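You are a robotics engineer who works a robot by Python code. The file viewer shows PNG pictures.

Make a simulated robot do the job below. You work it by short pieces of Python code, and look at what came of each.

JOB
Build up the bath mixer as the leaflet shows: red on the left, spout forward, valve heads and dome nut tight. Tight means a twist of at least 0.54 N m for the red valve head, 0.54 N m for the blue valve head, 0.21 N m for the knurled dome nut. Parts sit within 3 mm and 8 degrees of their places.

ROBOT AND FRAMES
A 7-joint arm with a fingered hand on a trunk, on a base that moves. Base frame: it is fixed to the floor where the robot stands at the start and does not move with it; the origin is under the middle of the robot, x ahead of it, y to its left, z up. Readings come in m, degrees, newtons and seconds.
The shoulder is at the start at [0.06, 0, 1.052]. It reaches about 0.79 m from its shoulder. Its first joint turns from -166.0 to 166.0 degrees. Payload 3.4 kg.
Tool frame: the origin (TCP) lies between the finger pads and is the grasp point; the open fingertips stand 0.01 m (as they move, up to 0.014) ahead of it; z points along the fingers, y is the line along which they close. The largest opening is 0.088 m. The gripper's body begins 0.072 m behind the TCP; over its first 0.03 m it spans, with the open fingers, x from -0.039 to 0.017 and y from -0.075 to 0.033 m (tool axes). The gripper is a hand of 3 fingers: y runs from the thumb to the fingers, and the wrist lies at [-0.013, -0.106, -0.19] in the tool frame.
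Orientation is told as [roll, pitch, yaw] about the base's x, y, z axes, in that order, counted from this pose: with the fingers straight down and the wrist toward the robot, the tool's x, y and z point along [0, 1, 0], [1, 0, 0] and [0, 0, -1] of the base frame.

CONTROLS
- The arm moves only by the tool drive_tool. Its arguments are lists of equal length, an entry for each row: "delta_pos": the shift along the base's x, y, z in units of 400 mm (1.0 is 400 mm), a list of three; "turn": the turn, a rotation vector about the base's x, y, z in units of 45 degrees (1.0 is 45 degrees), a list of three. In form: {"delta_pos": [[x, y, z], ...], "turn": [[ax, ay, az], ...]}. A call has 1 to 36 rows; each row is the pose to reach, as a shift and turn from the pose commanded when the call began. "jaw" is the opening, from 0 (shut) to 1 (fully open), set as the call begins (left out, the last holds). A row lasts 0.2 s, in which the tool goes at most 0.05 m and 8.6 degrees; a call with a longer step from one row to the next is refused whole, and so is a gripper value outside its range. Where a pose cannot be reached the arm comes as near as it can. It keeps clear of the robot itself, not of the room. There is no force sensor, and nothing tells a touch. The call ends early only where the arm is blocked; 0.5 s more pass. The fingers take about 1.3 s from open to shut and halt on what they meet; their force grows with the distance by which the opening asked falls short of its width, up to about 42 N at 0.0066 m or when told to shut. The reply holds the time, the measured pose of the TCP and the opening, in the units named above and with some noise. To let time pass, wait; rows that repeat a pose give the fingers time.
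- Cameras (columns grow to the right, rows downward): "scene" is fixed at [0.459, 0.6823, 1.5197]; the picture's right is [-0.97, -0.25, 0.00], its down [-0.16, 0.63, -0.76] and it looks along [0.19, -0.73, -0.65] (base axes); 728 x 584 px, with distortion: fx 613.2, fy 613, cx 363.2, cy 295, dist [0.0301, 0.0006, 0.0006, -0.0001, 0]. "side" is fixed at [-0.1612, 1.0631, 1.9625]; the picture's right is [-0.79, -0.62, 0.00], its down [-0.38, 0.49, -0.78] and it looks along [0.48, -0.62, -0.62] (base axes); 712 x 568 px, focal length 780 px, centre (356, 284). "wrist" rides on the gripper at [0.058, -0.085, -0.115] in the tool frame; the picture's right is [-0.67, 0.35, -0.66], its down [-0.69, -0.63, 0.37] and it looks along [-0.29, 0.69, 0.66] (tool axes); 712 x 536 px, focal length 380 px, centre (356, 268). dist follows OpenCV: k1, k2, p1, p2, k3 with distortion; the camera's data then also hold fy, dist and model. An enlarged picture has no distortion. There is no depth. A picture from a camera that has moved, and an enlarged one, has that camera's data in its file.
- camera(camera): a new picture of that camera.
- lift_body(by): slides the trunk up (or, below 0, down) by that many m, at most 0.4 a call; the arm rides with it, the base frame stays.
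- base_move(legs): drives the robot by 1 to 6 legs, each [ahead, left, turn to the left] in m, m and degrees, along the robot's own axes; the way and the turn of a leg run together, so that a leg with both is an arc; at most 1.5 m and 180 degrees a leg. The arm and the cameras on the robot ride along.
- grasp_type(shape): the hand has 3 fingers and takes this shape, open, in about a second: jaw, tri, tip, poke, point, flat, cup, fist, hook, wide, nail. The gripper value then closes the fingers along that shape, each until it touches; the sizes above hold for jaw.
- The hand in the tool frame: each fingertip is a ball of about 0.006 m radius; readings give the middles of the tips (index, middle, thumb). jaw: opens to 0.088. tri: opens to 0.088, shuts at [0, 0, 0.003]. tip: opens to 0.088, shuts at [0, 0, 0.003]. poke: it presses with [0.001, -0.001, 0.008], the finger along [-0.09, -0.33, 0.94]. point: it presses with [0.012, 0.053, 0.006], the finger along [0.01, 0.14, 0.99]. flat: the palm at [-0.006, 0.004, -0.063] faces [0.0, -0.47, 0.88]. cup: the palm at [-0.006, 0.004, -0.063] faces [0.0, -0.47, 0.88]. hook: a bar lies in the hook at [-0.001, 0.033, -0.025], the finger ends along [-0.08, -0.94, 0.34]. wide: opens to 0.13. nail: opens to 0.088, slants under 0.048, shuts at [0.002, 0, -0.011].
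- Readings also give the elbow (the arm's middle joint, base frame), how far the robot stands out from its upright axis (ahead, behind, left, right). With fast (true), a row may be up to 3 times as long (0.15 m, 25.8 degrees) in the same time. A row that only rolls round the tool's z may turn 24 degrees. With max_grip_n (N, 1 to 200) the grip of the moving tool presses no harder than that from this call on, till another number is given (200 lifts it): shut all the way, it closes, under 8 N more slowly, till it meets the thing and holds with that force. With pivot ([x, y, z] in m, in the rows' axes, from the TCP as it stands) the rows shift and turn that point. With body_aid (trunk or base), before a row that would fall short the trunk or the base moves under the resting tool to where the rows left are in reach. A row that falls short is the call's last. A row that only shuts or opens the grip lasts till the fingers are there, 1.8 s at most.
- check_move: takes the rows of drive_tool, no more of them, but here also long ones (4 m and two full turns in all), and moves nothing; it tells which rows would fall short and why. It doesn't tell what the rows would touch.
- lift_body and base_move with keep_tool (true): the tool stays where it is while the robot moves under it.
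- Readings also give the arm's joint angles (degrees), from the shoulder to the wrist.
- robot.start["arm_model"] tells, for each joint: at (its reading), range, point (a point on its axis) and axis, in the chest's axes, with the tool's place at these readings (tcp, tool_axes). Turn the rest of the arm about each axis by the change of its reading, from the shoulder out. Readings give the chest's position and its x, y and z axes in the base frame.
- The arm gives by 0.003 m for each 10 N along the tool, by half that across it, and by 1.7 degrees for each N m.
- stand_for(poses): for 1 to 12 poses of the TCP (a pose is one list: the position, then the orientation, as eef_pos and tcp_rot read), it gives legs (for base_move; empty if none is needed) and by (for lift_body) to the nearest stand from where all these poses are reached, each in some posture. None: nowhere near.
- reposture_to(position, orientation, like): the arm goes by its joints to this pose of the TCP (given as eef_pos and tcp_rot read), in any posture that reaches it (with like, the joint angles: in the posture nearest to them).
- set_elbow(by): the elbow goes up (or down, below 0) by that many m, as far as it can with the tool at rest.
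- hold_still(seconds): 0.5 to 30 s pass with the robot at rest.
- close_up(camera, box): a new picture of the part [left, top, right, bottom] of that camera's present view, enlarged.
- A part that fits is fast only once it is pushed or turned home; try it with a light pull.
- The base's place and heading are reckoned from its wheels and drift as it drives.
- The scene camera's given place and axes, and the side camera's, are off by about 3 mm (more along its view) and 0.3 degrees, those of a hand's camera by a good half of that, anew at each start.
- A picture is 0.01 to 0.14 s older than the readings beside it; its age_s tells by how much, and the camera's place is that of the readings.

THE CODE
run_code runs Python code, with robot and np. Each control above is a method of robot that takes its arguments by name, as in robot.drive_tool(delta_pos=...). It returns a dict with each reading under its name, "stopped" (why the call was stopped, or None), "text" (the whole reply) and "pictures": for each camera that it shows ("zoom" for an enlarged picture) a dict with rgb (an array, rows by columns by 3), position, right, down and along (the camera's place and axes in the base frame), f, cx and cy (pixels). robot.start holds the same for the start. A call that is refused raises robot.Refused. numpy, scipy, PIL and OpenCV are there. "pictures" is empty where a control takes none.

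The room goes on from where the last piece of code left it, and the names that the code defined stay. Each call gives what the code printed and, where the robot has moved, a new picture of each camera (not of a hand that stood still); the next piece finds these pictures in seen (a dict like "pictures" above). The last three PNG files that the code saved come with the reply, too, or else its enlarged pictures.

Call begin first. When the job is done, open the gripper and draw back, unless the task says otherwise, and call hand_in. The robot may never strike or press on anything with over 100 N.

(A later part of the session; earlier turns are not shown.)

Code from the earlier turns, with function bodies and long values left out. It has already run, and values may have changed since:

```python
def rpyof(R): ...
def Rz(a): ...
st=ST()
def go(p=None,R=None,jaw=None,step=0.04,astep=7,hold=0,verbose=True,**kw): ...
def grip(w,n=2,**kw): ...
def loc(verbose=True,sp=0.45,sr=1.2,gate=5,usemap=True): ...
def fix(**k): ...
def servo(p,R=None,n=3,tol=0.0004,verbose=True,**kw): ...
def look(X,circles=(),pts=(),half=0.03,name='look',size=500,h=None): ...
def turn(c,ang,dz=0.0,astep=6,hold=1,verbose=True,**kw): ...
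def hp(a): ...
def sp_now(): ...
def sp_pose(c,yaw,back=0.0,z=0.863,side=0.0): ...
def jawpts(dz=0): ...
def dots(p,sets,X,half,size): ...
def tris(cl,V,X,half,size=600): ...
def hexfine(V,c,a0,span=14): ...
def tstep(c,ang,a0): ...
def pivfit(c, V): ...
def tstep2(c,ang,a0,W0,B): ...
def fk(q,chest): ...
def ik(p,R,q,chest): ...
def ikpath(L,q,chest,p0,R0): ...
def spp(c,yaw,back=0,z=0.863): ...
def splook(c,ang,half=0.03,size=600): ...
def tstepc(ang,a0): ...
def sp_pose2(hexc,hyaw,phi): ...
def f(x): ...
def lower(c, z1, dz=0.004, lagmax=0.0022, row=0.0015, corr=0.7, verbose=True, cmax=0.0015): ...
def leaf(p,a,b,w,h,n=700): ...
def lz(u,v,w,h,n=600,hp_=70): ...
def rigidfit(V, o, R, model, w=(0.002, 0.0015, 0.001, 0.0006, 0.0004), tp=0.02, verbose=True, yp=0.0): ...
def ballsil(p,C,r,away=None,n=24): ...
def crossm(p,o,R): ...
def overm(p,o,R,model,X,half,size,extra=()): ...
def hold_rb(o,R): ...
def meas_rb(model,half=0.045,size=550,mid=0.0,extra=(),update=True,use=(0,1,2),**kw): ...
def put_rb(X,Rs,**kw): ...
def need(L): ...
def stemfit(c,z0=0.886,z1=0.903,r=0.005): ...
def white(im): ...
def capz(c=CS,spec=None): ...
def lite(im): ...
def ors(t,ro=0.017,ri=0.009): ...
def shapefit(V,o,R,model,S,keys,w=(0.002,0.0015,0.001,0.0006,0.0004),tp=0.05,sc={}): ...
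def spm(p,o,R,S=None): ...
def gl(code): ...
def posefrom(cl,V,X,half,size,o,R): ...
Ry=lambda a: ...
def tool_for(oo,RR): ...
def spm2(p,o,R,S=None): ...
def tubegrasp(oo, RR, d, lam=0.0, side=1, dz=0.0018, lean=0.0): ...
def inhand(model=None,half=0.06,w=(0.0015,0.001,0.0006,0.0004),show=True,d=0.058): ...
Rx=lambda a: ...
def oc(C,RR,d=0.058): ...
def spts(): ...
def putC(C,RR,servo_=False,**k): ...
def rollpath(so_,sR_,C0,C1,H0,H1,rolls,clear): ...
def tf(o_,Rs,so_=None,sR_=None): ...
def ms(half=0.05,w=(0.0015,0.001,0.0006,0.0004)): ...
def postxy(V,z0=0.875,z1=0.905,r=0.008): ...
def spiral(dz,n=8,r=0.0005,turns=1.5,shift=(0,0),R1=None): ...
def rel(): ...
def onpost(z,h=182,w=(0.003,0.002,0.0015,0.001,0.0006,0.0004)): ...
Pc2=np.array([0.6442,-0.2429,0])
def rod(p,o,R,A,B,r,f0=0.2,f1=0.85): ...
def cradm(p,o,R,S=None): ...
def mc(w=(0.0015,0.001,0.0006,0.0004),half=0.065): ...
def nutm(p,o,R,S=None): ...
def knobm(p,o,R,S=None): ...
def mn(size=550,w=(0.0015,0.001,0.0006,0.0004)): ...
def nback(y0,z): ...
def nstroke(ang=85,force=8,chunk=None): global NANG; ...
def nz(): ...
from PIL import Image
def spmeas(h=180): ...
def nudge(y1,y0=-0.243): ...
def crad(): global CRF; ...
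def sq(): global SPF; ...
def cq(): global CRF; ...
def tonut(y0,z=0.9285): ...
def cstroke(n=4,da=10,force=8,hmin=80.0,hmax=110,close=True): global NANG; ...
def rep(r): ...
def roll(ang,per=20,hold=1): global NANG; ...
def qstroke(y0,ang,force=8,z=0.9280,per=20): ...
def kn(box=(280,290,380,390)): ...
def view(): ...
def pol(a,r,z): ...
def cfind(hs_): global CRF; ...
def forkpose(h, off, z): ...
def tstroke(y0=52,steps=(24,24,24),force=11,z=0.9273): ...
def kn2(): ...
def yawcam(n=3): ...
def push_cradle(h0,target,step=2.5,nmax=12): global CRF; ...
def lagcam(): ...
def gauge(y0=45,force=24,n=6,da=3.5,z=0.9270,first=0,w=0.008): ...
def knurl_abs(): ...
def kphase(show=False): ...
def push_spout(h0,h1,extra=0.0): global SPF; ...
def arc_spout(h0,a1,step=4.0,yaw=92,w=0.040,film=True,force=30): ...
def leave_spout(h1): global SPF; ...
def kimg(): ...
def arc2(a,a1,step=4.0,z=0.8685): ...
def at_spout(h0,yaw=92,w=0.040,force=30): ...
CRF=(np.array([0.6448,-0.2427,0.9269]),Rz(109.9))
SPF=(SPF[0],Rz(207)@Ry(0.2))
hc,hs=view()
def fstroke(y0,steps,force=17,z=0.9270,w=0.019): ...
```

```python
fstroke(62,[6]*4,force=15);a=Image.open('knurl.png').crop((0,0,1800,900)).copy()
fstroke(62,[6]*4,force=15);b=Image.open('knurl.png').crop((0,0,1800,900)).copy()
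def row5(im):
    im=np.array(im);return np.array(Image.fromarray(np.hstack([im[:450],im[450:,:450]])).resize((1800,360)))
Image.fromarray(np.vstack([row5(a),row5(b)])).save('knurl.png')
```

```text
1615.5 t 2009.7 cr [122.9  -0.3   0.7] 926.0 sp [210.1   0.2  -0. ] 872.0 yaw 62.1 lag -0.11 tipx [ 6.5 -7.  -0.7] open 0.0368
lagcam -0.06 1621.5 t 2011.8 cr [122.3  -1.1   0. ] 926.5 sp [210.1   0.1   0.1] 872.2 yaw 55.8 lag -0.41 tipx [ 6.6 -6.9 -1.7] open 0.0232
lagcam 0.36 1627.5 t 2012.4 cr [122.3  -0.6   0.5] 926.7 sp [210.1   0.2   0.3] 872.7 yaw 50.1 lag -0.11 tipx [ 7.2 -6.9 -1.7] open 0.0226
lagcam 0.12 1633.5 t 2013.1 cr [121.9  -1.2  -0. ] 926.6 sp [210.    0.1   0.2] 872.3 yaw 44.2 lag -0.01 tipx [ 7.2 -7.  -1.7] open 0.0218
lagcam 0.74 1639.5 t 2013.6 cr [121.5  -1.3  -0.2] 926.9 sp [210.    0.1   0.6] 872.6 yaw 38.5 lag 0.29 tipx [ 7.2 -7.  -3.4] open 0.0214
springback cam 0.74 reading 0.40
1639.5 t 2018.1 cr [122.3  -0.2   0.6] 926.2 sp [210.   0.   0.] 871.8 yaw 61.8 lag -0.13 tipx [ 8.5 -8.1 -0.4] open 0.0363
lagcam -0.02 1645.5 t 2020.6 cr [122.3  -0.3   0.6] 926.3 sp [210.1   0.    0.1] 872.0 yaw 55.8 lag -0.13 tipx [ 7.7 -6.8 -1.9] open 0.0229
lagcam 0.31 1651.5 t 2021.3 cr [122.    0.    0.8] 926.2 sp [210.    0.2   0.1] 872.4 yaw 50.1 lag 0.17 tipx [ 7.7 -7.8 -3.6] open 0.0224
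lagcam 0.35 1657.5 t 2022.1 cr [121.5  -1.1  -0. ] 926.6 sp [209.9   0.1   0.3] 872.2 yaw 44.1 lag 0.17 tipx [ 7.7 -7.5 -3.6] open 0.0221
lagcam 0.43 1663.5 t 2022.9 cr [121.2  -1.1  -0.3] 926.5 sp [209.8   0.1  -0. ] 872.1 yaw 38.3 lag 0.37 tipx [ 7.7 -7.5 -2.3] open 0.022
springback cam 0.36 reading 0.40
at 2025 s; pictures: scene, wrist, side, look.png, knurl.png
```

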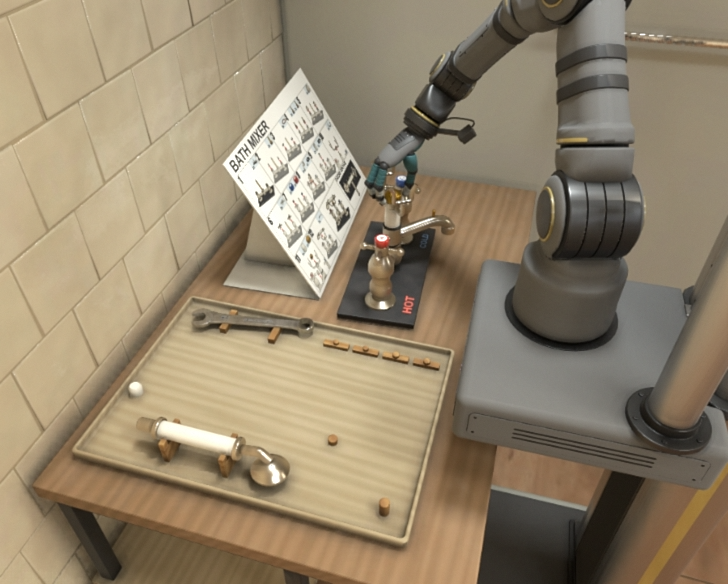

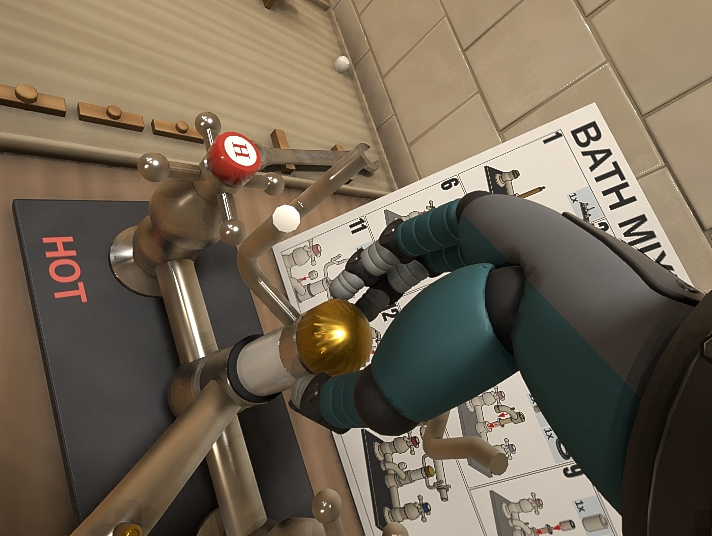

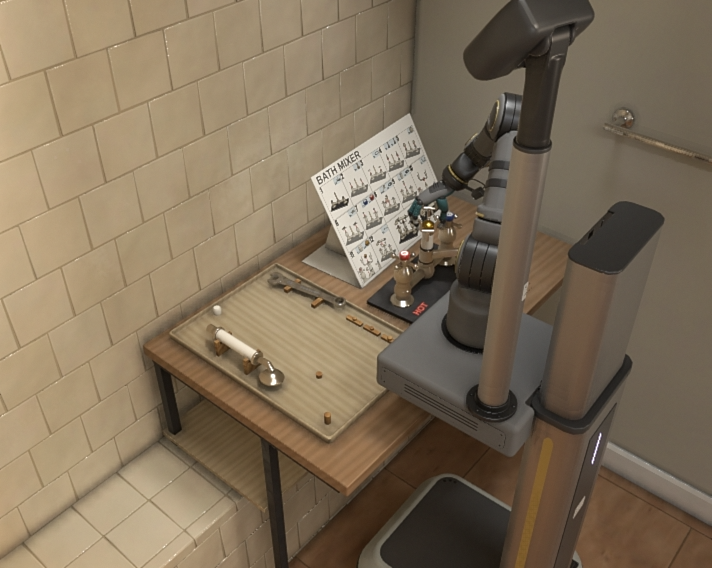

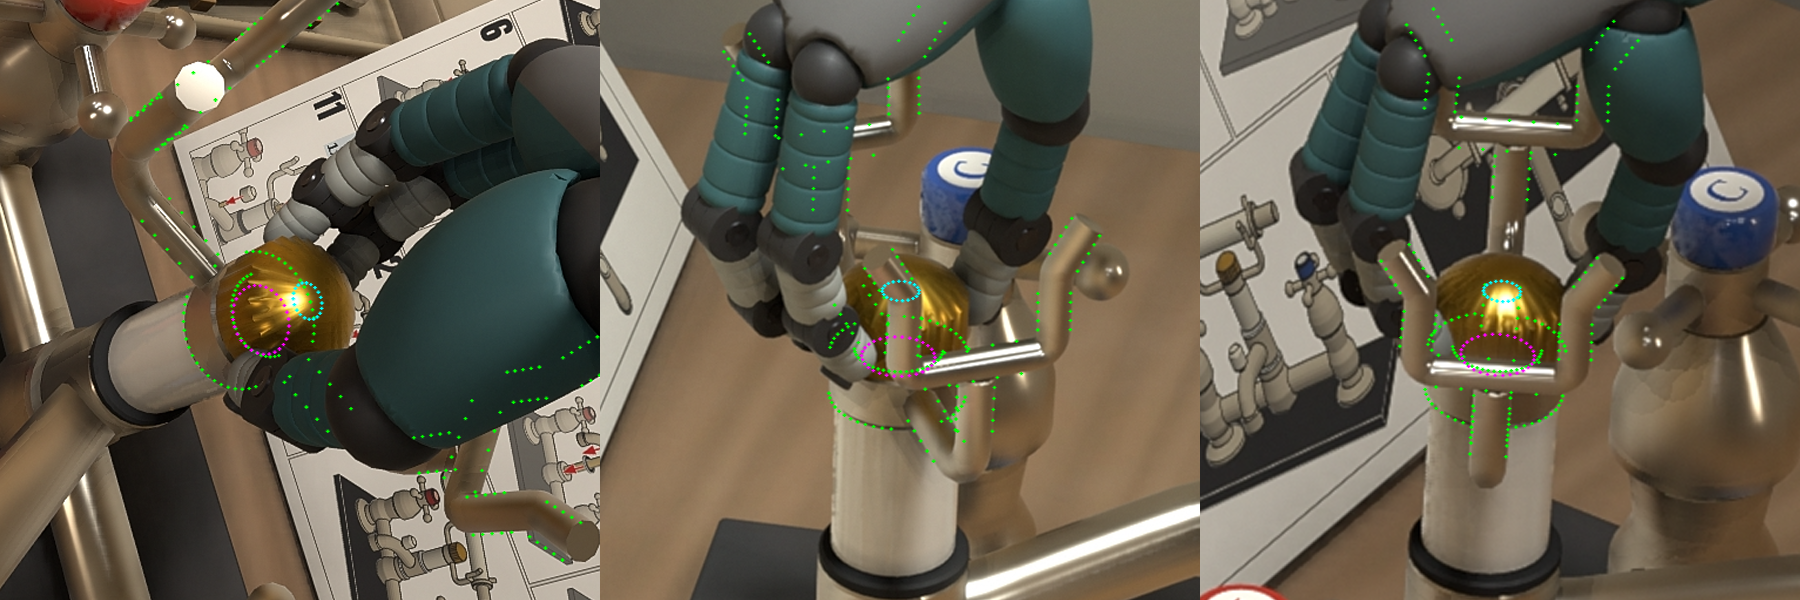

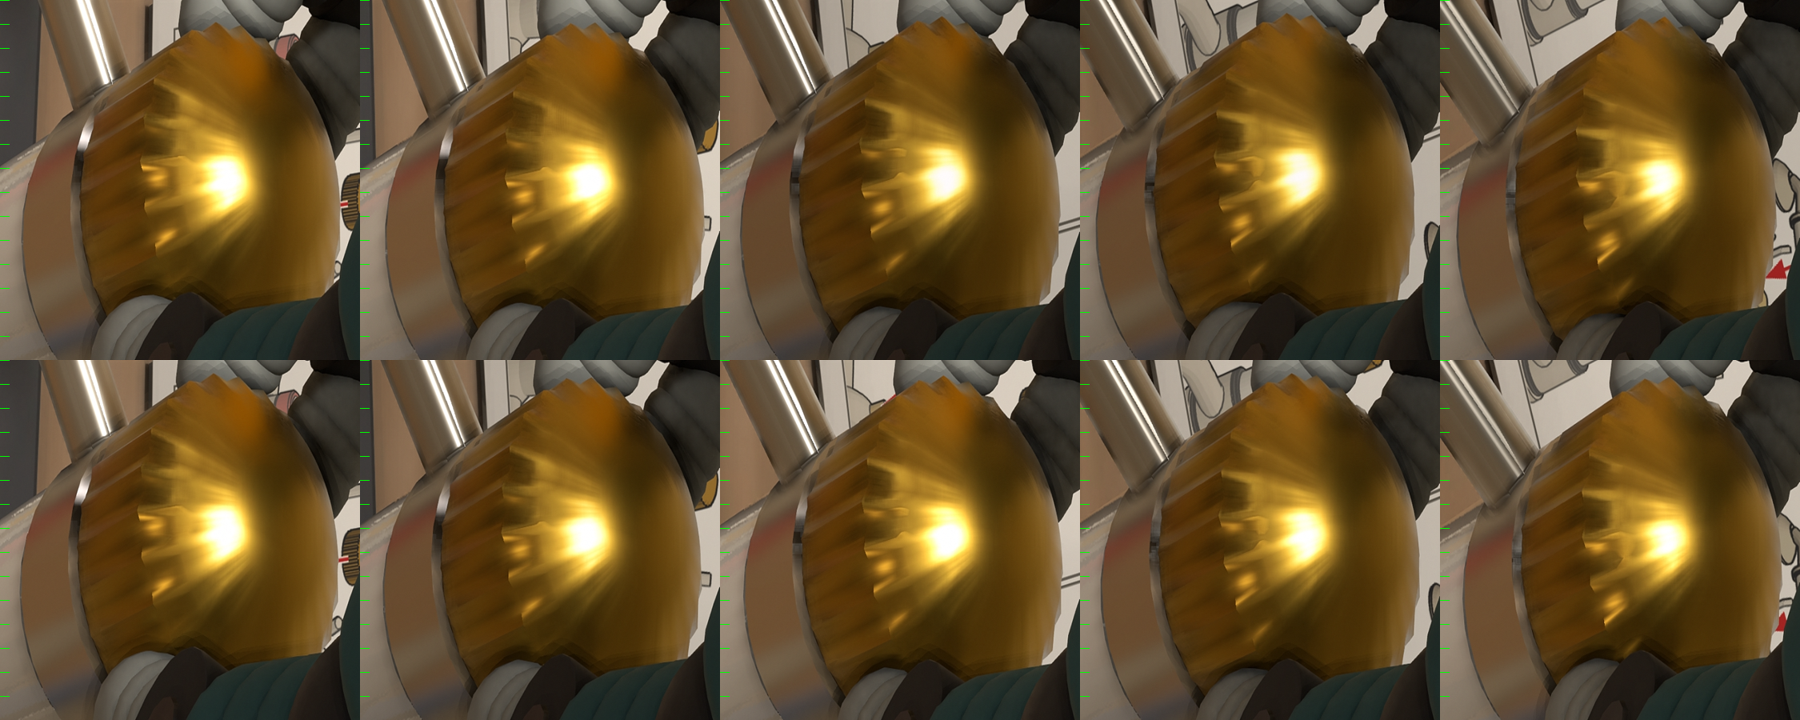

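```python
def quick(y0=62,ang=24,force=16,per=12):
    fix(verbose=False);cur=rpyof(st.R)[2];turn(Pc2,(y0-cur)*0.5,astep=8,verbose=False,hold=0);tonut(y0,0.9268)
    k0=kn2();grip(0.019,n=2,max_grip_n=force);k1=kn2();r=roll(ang,per,hold=0);k2=kn2();rep(r);grip(0.036,n=2);return k0,k1,k2
K=[quick() for i in range(3)]
I=[[np.array(Image.fromarray(i).resize((400,400))) for i in k] for k in K]
for row in I:
    for im in row:
        for y in range(0,400,25): im[y,:12]=[0,255,0]
Image.fromarray(np.vstack([np.hstack(r) for r in I])).save('knurl.png')
```

```text
1687.5 t 2028.7 cr [121.2  -1.2  -0.2] 926.6 sp [209.8   0.1   0.4] 872.4 yaw 38.0 lag 0.11 tipx [ 8.1 -7.4 -4.8] open 0.0208
1711.5 t 2034.6 cr [121.   -1.1  -0. ] 926.5 sp [209.6   0.1   0.2] 872.1 yaw 38.2 lag 0.05 tipx [ 8.2 -6.  -4.4] open 0.0215
1735.5 t 2040.8 cr [120.9  -1.1   0. ] 926.5 sp [209.7   0.    0.5] 872.1 yaw 38.3 lag 0.39 tipx [ 7.9 -7.  -5.4] open 0.0207
at 2042 s; pictures: scene, wrist, side, look.png, knurl.png
```

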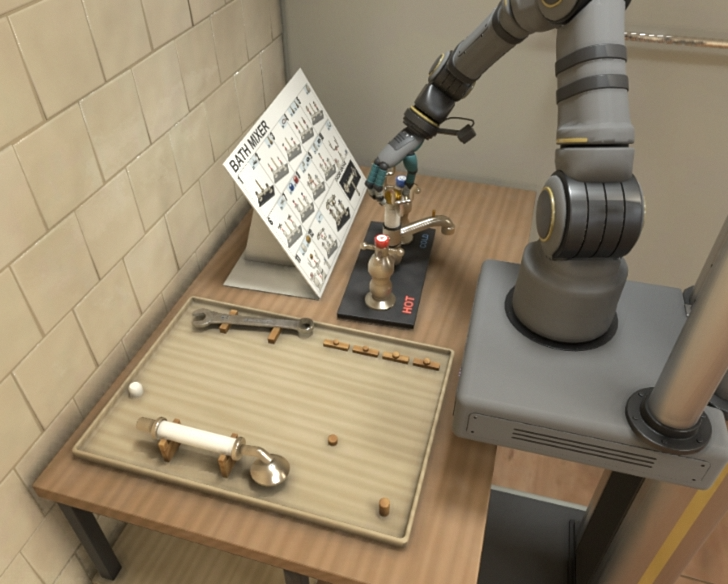

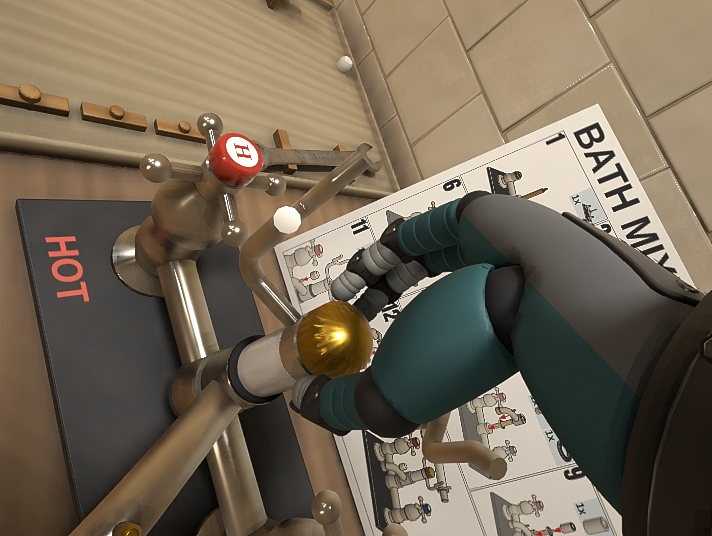

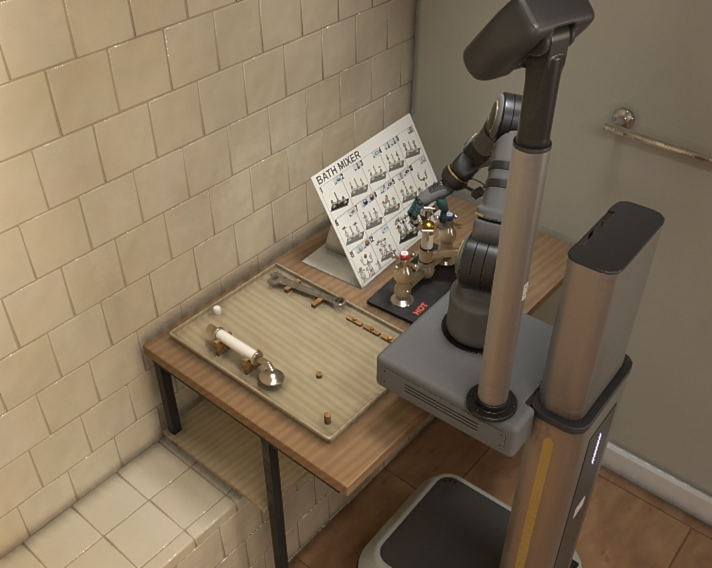

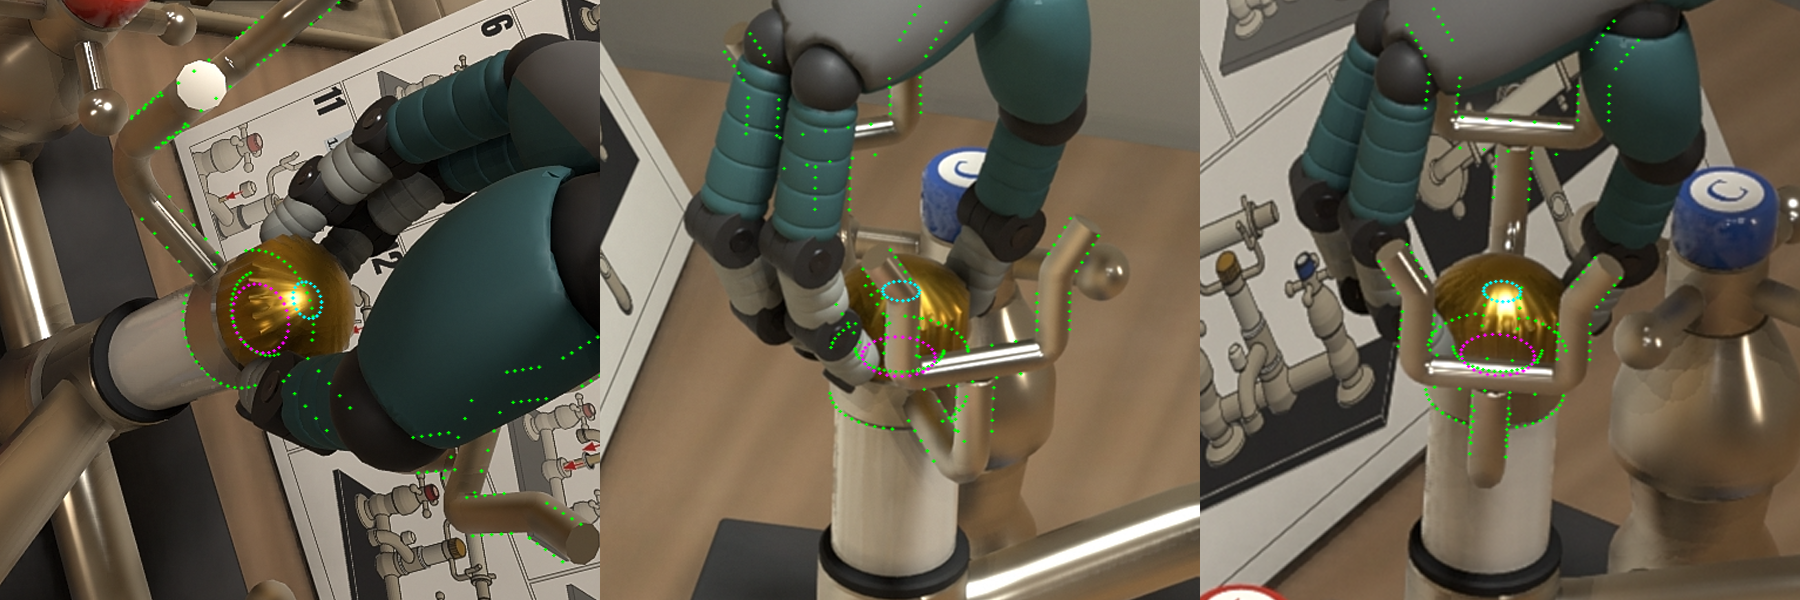

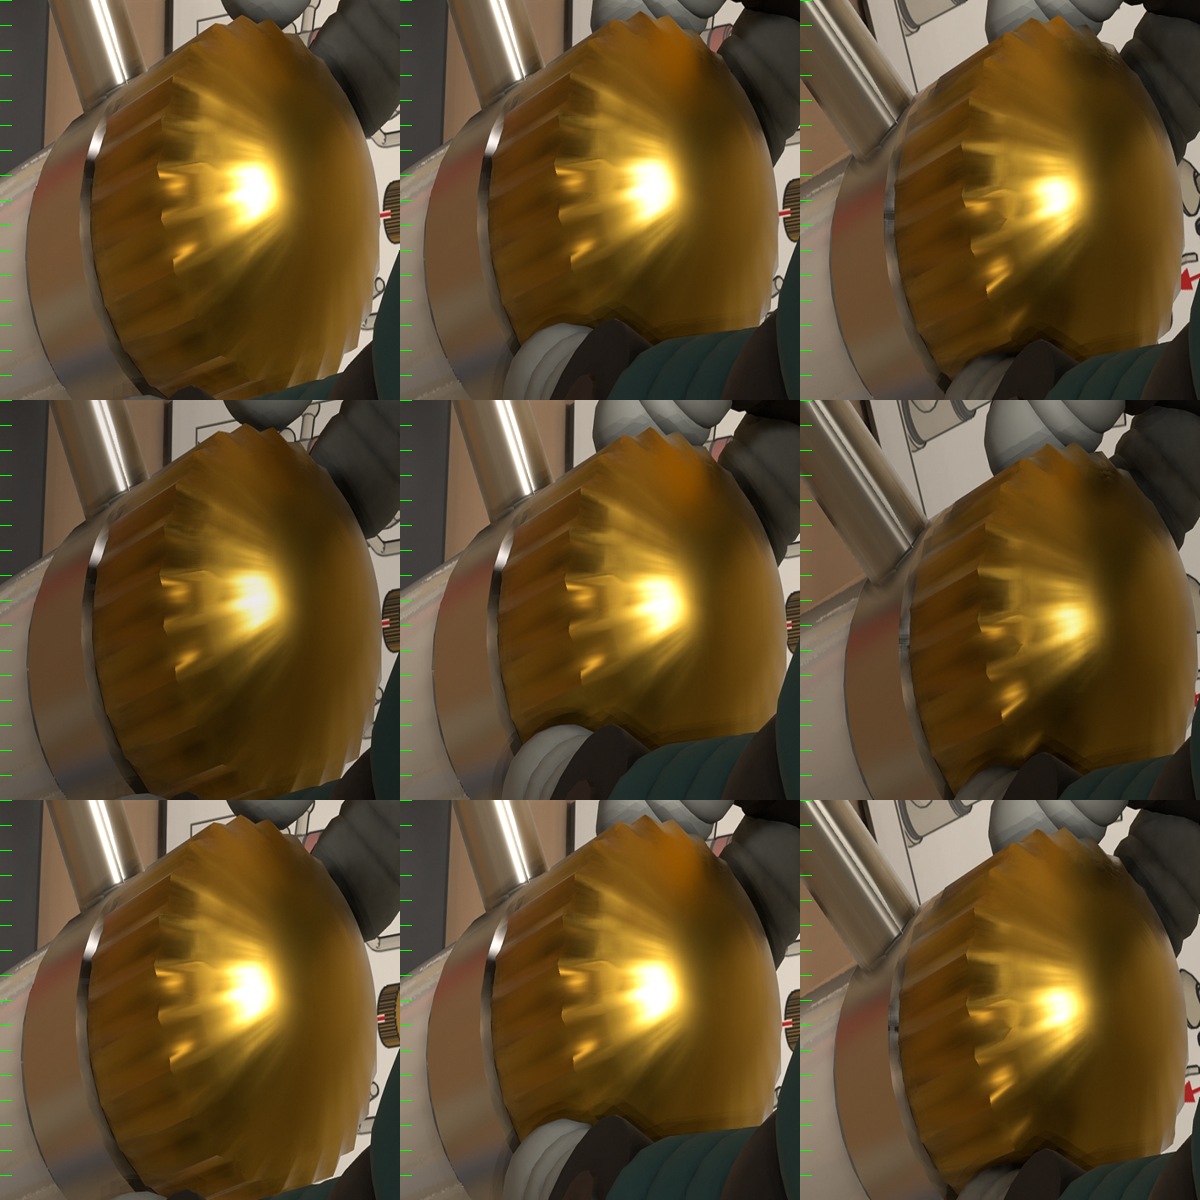

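```python
fix(verbose=False);go(st.p+[0,0,0.085],step=0.02,verbose=False)
hc,hs=view();K0=kphase();print(K0)
at_spout(hs)
def arc3(a,a1,step=4.0,z=0.8685,follow=1.0):
    global CRF,SPF
    R_=st.R.copy();ims=[kimg()];n=int(np.ceil(abs(a1-a)/step));go(pol(a,0.092,z),R_,step=0.003,verbose=False);prev=None
    for b in np.linspace(a,a1,n+1)[1:]:
        r=go(pol(b,0.092,z),R_,step=0.003,hold=1,verbose=False);loc(verbose=False);ims.append(kimg())
        d=(a1-a)/n*(0.8 if prev else 0.3);prev=1;CRF=(CRF[0],Rz(d)@CRF[1]);SPF=(SPF[0],Rz(d)@SPF[1]);e,_=cq();s,_=sq()
        q=st.mp-Pc2;print('pol %.1f real %.1f'%(b,np.degrees(np.arctan2(q[1],q[0]))%360),'cr',np.round(e,1),'sp',np.round(s,1),'lag',np.round((st.mp-st.p)*1e3,1),r['tcp_rot'],np.round(np.array(r['fingertips'])[:,:2].ravel()*1e3,1))
        if r['stopped']:break
    if len(ims)%2: ims.append(ims[-1]*0)
    k=len(ims)//2;Image.fromarray(np.hstack([np.vstack(ims[:k]),np.vstack(ims[k:])])).save('film.png')
arc3(hs-5,180)
```

```text
VIEW cradle [121.42  -1.03   0.1 ] 926.1 spout [209.77  -0.03   0.27] 871.7
[(np.float64(2.2), np.float64(0.012)), (np.float64(12.0), np.float64(0.003)), (np.float64(8.9), np.float64(0.008))]
servo 1 [ 564.2 -288.8  868.8] [ 0.16  0.16 91.88] open 0.0394 q [74.1, 50.1, 18.7, 86.6, 3.3, 77.6, -151.3]
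pol 201.2 real 201.1 cr [120.7  -1.1   0.4] sp [208.7   0.2  -0.7] lag [ 1.2  0.7 -1.1] [0.3, -0.3, 91.9] [  6.7  26.   -8.2  26.2  -1.  -28.5]
pol 197.7 real 198.1 cr [117.9  -0.3   0.1] sp [205.4  -0.   -1.3] lag [ 0.5 -0.5 -1.3] [0.2, -0.2, 92.0] [  6.7  26.   -8.2  26.2   0.3 -28.1]
pol 194.2 real 195.2 cr [115.   -0.2   0. ] sp [202.5   0.2  -0. ] lag [ 0.6 -1.5 -0.7] [0.1, 0.0, 91.9] [  6.7  26.   -8.2  26.2   1.  -28.3]
pol 190.6 real 191.3 cr [111.7  -1.    0.1] sp [198.8  -0.2  -0.3] lag [-0.7 -1.2 -1.2] [0.0, -0.1, 91.8] [  6.7  26.   -8.2  26.2   1.  -28.3]
pol 187.1 real 188.5 cr [108.9  -1.    0. ] sp [195.9   1.4   0.4] lag [-0.4 -2.4 -1.9] [0.0, 0.0, 91.8] [  6.7  26.   -8.2  26.2  -0.7 -26.4]
pol 183.5 real 184.5 cr [105.3  -0.3  -0. ] sp [192.3   0.8  -0. ] lag [ 0.5 -1.5 -0.3] [0.0, 0.0, 91.8] [  6.7  26.   -8.2  26.2  -0.1 -27. ]
pol 180.0 real 181.1 cr [101.9  -0.3   0.1] sp [188.3   0.6   0.7] lag [-1.8 -1.7 -0.6] [0.0, -0.1, 91.7] [  6.7  26.   -8.2  26.2  -0.1 -27. ]
at 2061 s; pictures: scene, wrist, side, look.png, film.png
```

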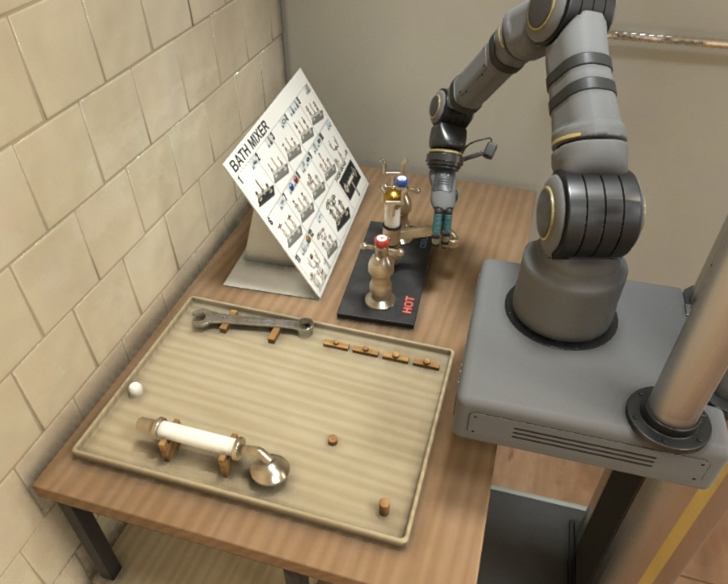

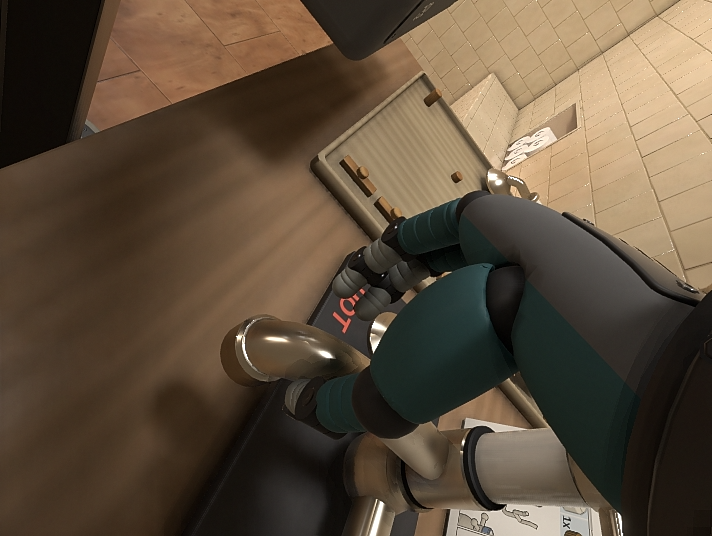

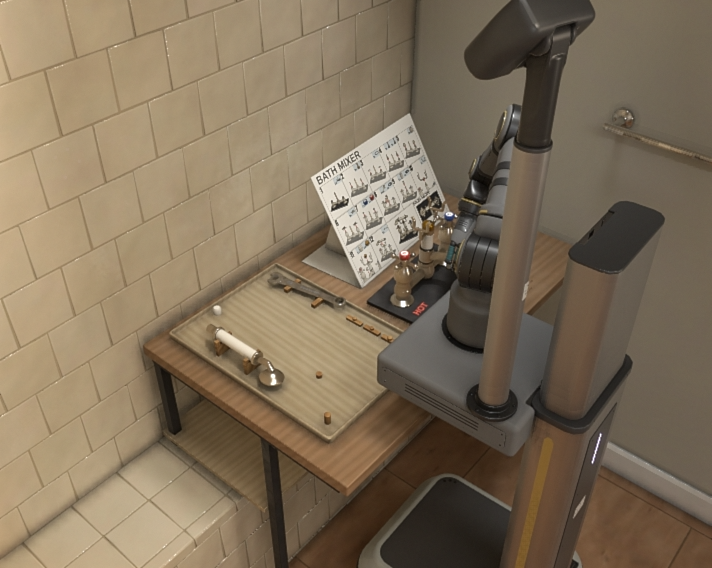

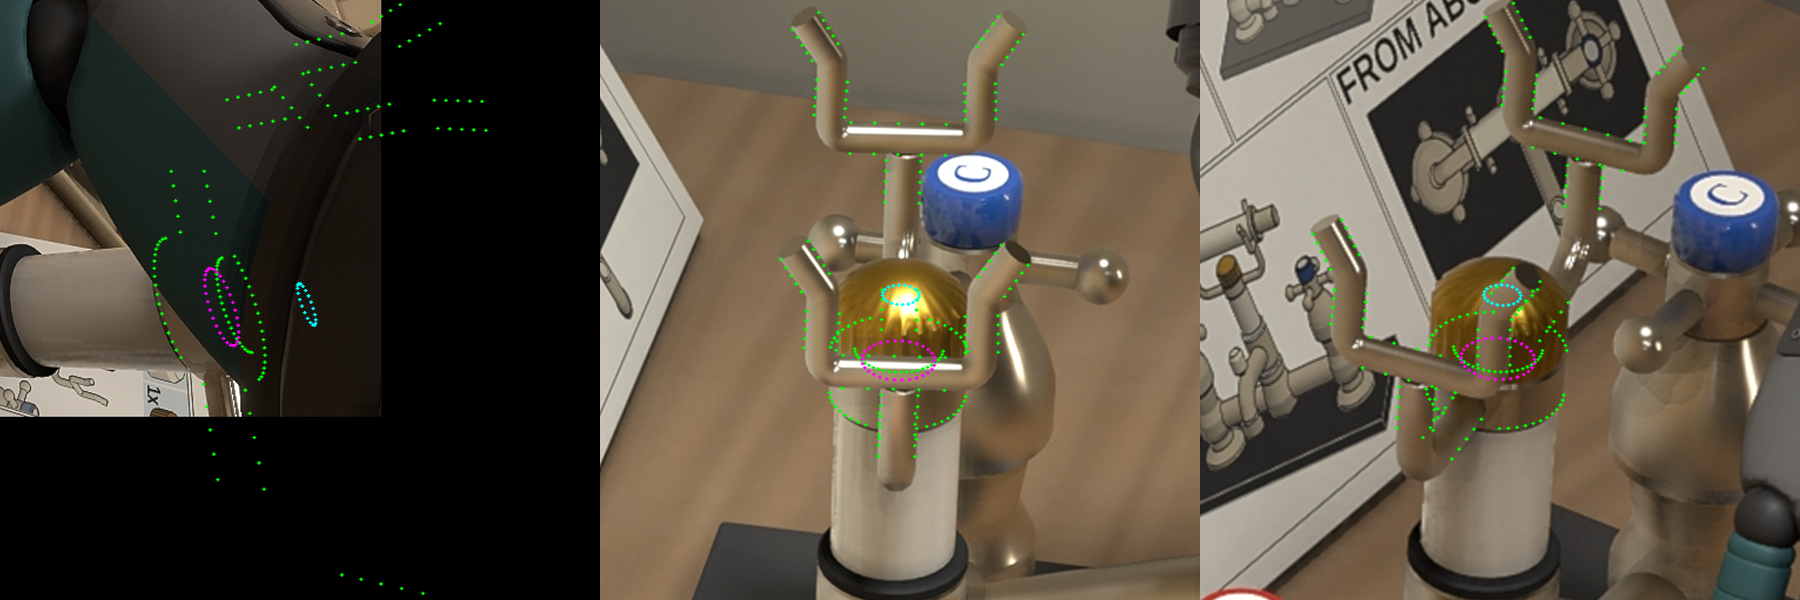

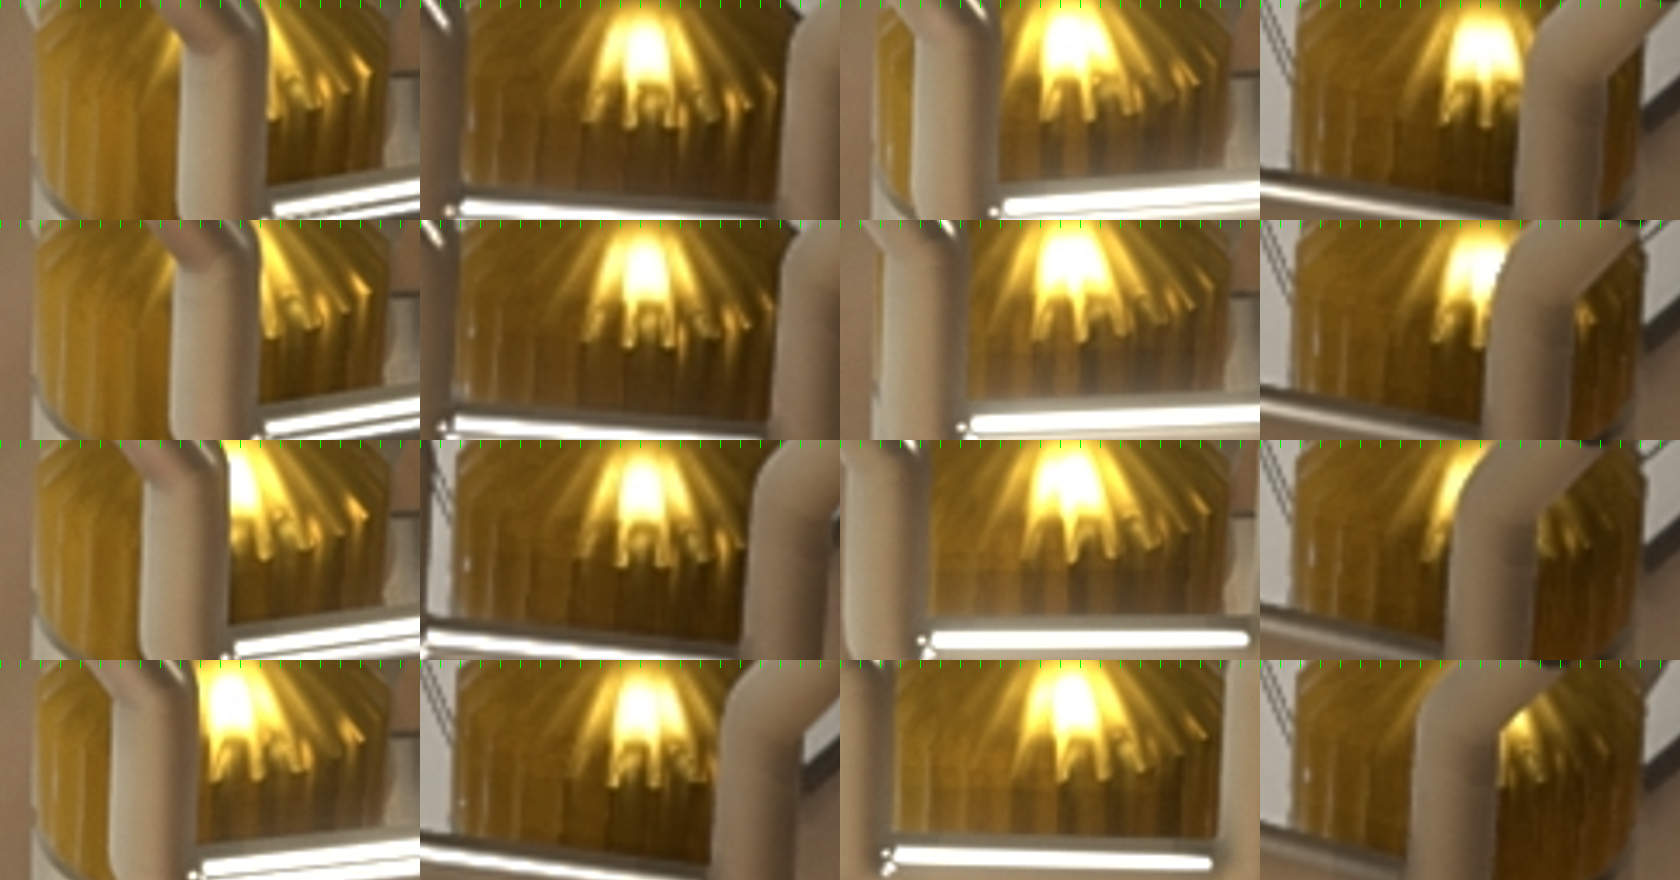

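```python
arc3(180,159,step=3.1)
```

```text
pol 177.0 real 178.4 cr [98.8 -0.3  0.2] sp [187.4   1.4  -0.4] lag [-1.8 -2.2 -0.5] [0.1, -0.1, 91.7] [  6.7  26.   -8.2  26.2  -0.1 -25.6]
pol 174.0 real 174.8 cr [96.9 -1.   0.3] sp [186.5   2.2  -1. ] lag [-0.8 -1.2 -1.5] [0.1, 0.0, 91.7] [  6.7  26.   -8.2  26.2   0.5 -27.7]
pol 171.0 real 172.0 cr [94.5 -0.2  0.1] sp [183.6   0.7  -4.5] lag [-1.  -1.5 -0.2] [0.1, 0.0, 91.7] [  6.7  26.   -8.2  26.2   0.6 -29. ]
pol 168.0 real 169.4 cr [91.9 -0.4  0.3] sp [177.6  -0.6  -0.9] lag [-1.4 -2.  -0.9] [0.2, 0.0, 91.5] [  6.7  26.   -8.2  26.2   1.  -26.8]
pol 165.0 real 167.0 cr [89.  -0.3  0.4] sp [176.1   0.8  -0.3] lag [-1.5 -2.9 -1.6] [0.2, 0.0, 91.5] [  6.7  26.   -8.2  26.2   1.  -26.8]
pol 162.0 real 163.6 cr [85.7 -0.4  0.2] sp [173.8   2.   -0.5] lag [-1.9 -2.2 -1.6] [0.2, -0.1, 91.5] [  6.7  26.   -8.2  26.2   0.5 -26.5]
pol 159.0 real 160.2 cr [82.6 -1.   0.4] sp [173.2   3.5  -4.1] lag [-2.2 -1.3 -2. ] [0.2, -0.1, 91.5] [  6.7  26.   -8.2  26.2  -0.6 -27. ]
at 2068 s; pictures: scene, wrist, side, look.png, film.png
```

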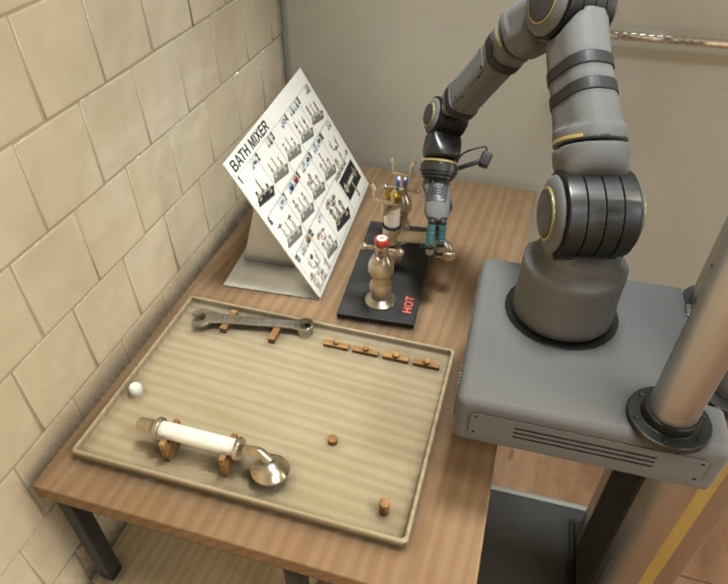

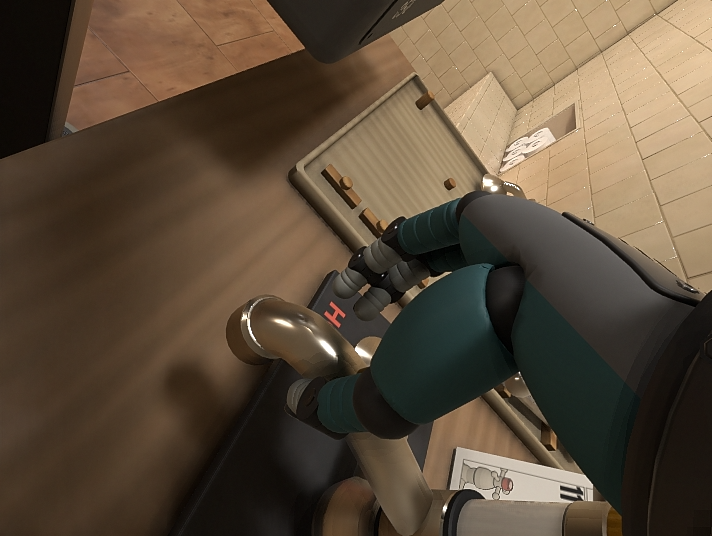

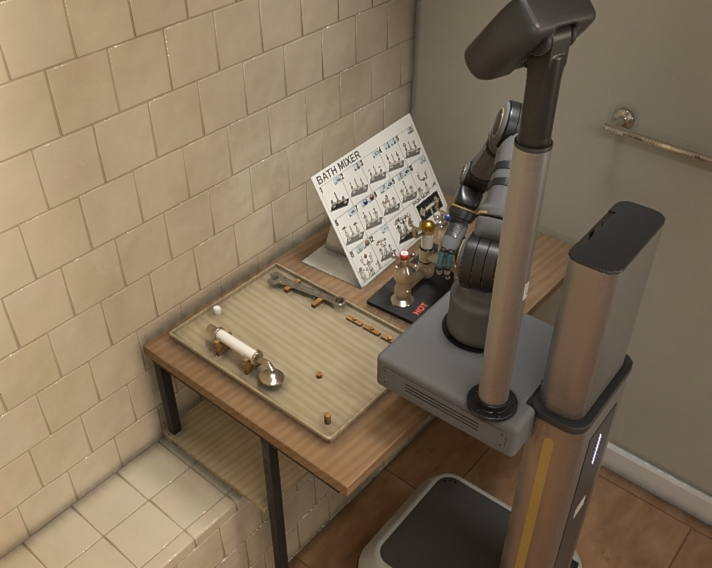

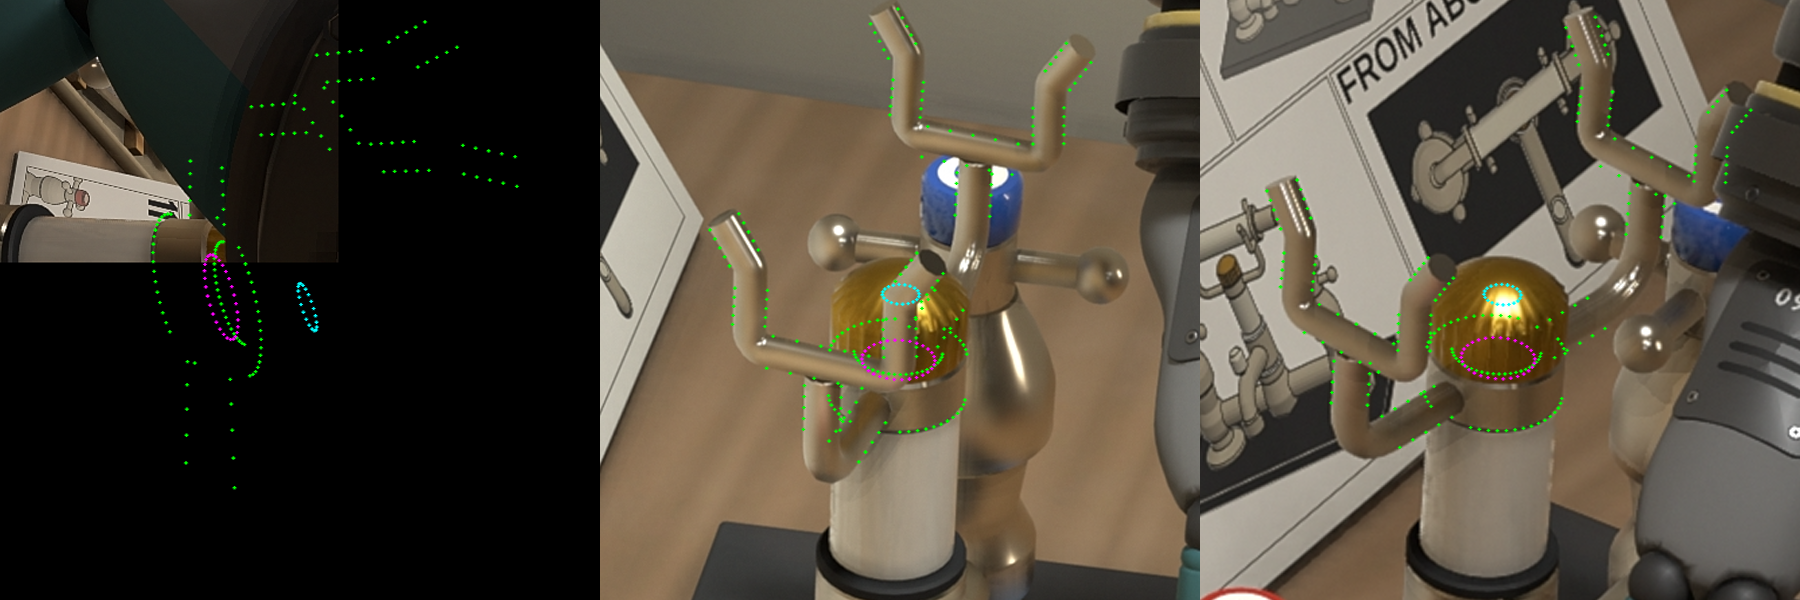

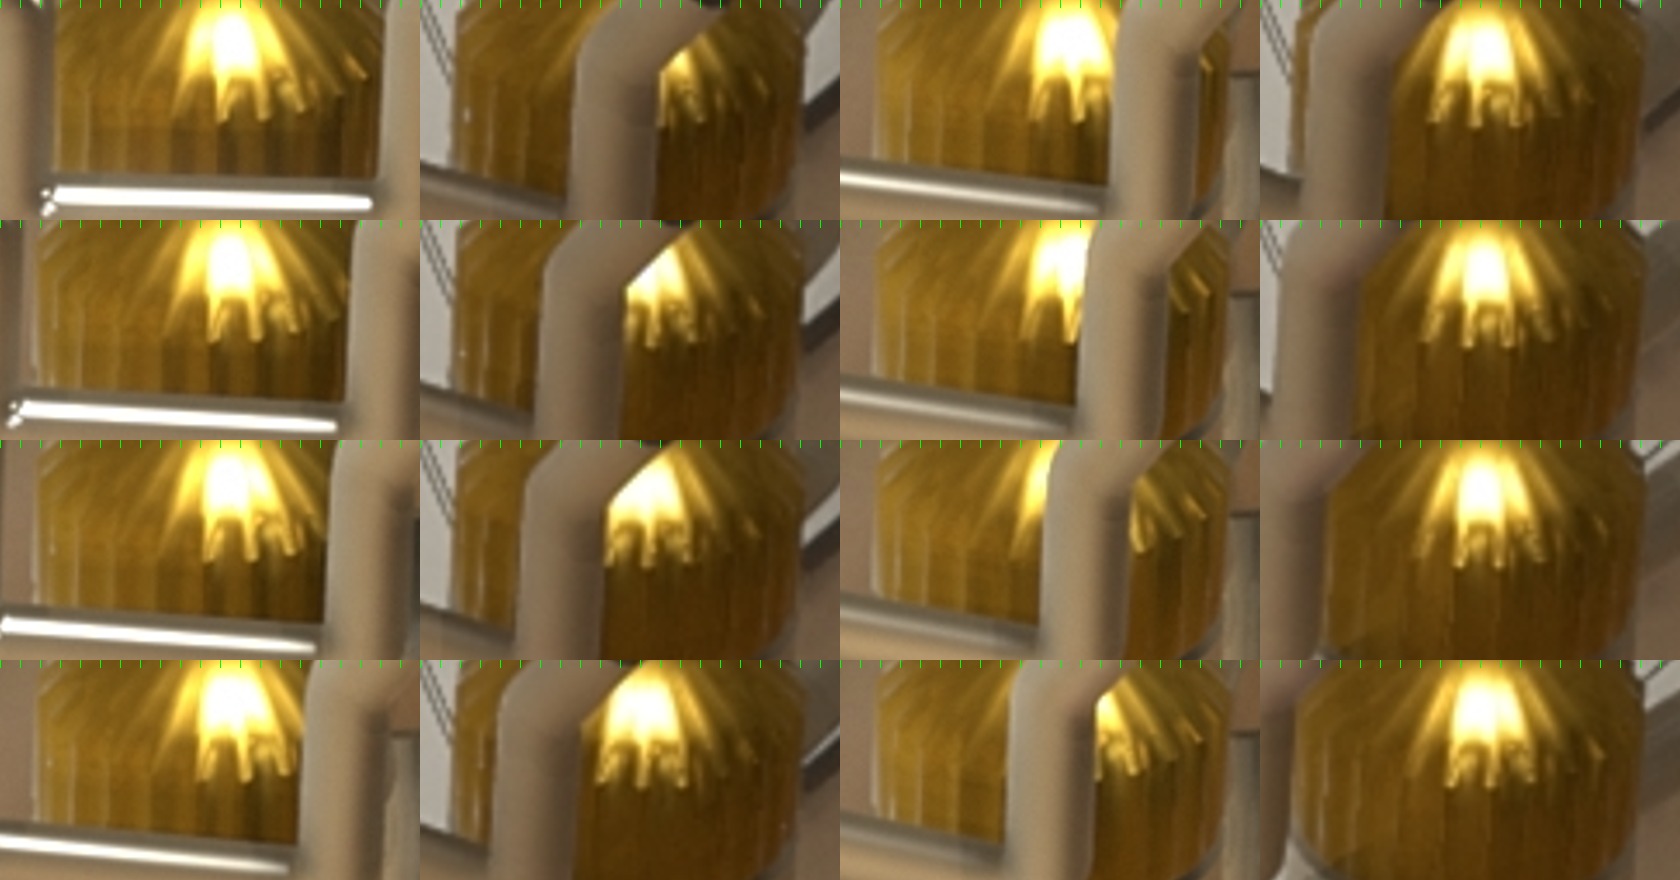

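```python
go(pol(164,0.092,0.8685),step=0.004,hold=1,verbose=False);fix(verbose=False)
leave_spout(168.0);SPF=(Pc2+[0,0,0.8718],Rz(168))
grip(0.036,n=1);hc,hs=view();print(kphase());V=look(Pc2+[0,0,0.92],half=0.03,name='gap',size=600)
```

```text
free [-0.8 -0.2 -0. ] [0.1, -0.2, 91.9]
VIEW cradle [81.24 -0.41  0.35] 927.0 spout [166.61   0.24   0.06] 872.0
[(np.float64(7.5), np.float64(0.008)), (np.float64(6.2), np.float64(0.008)), (np.float64(2.2), np.float64(0.007))]
at 2076 s; pictures: scene, wrist, side, look.png, gap.png
```

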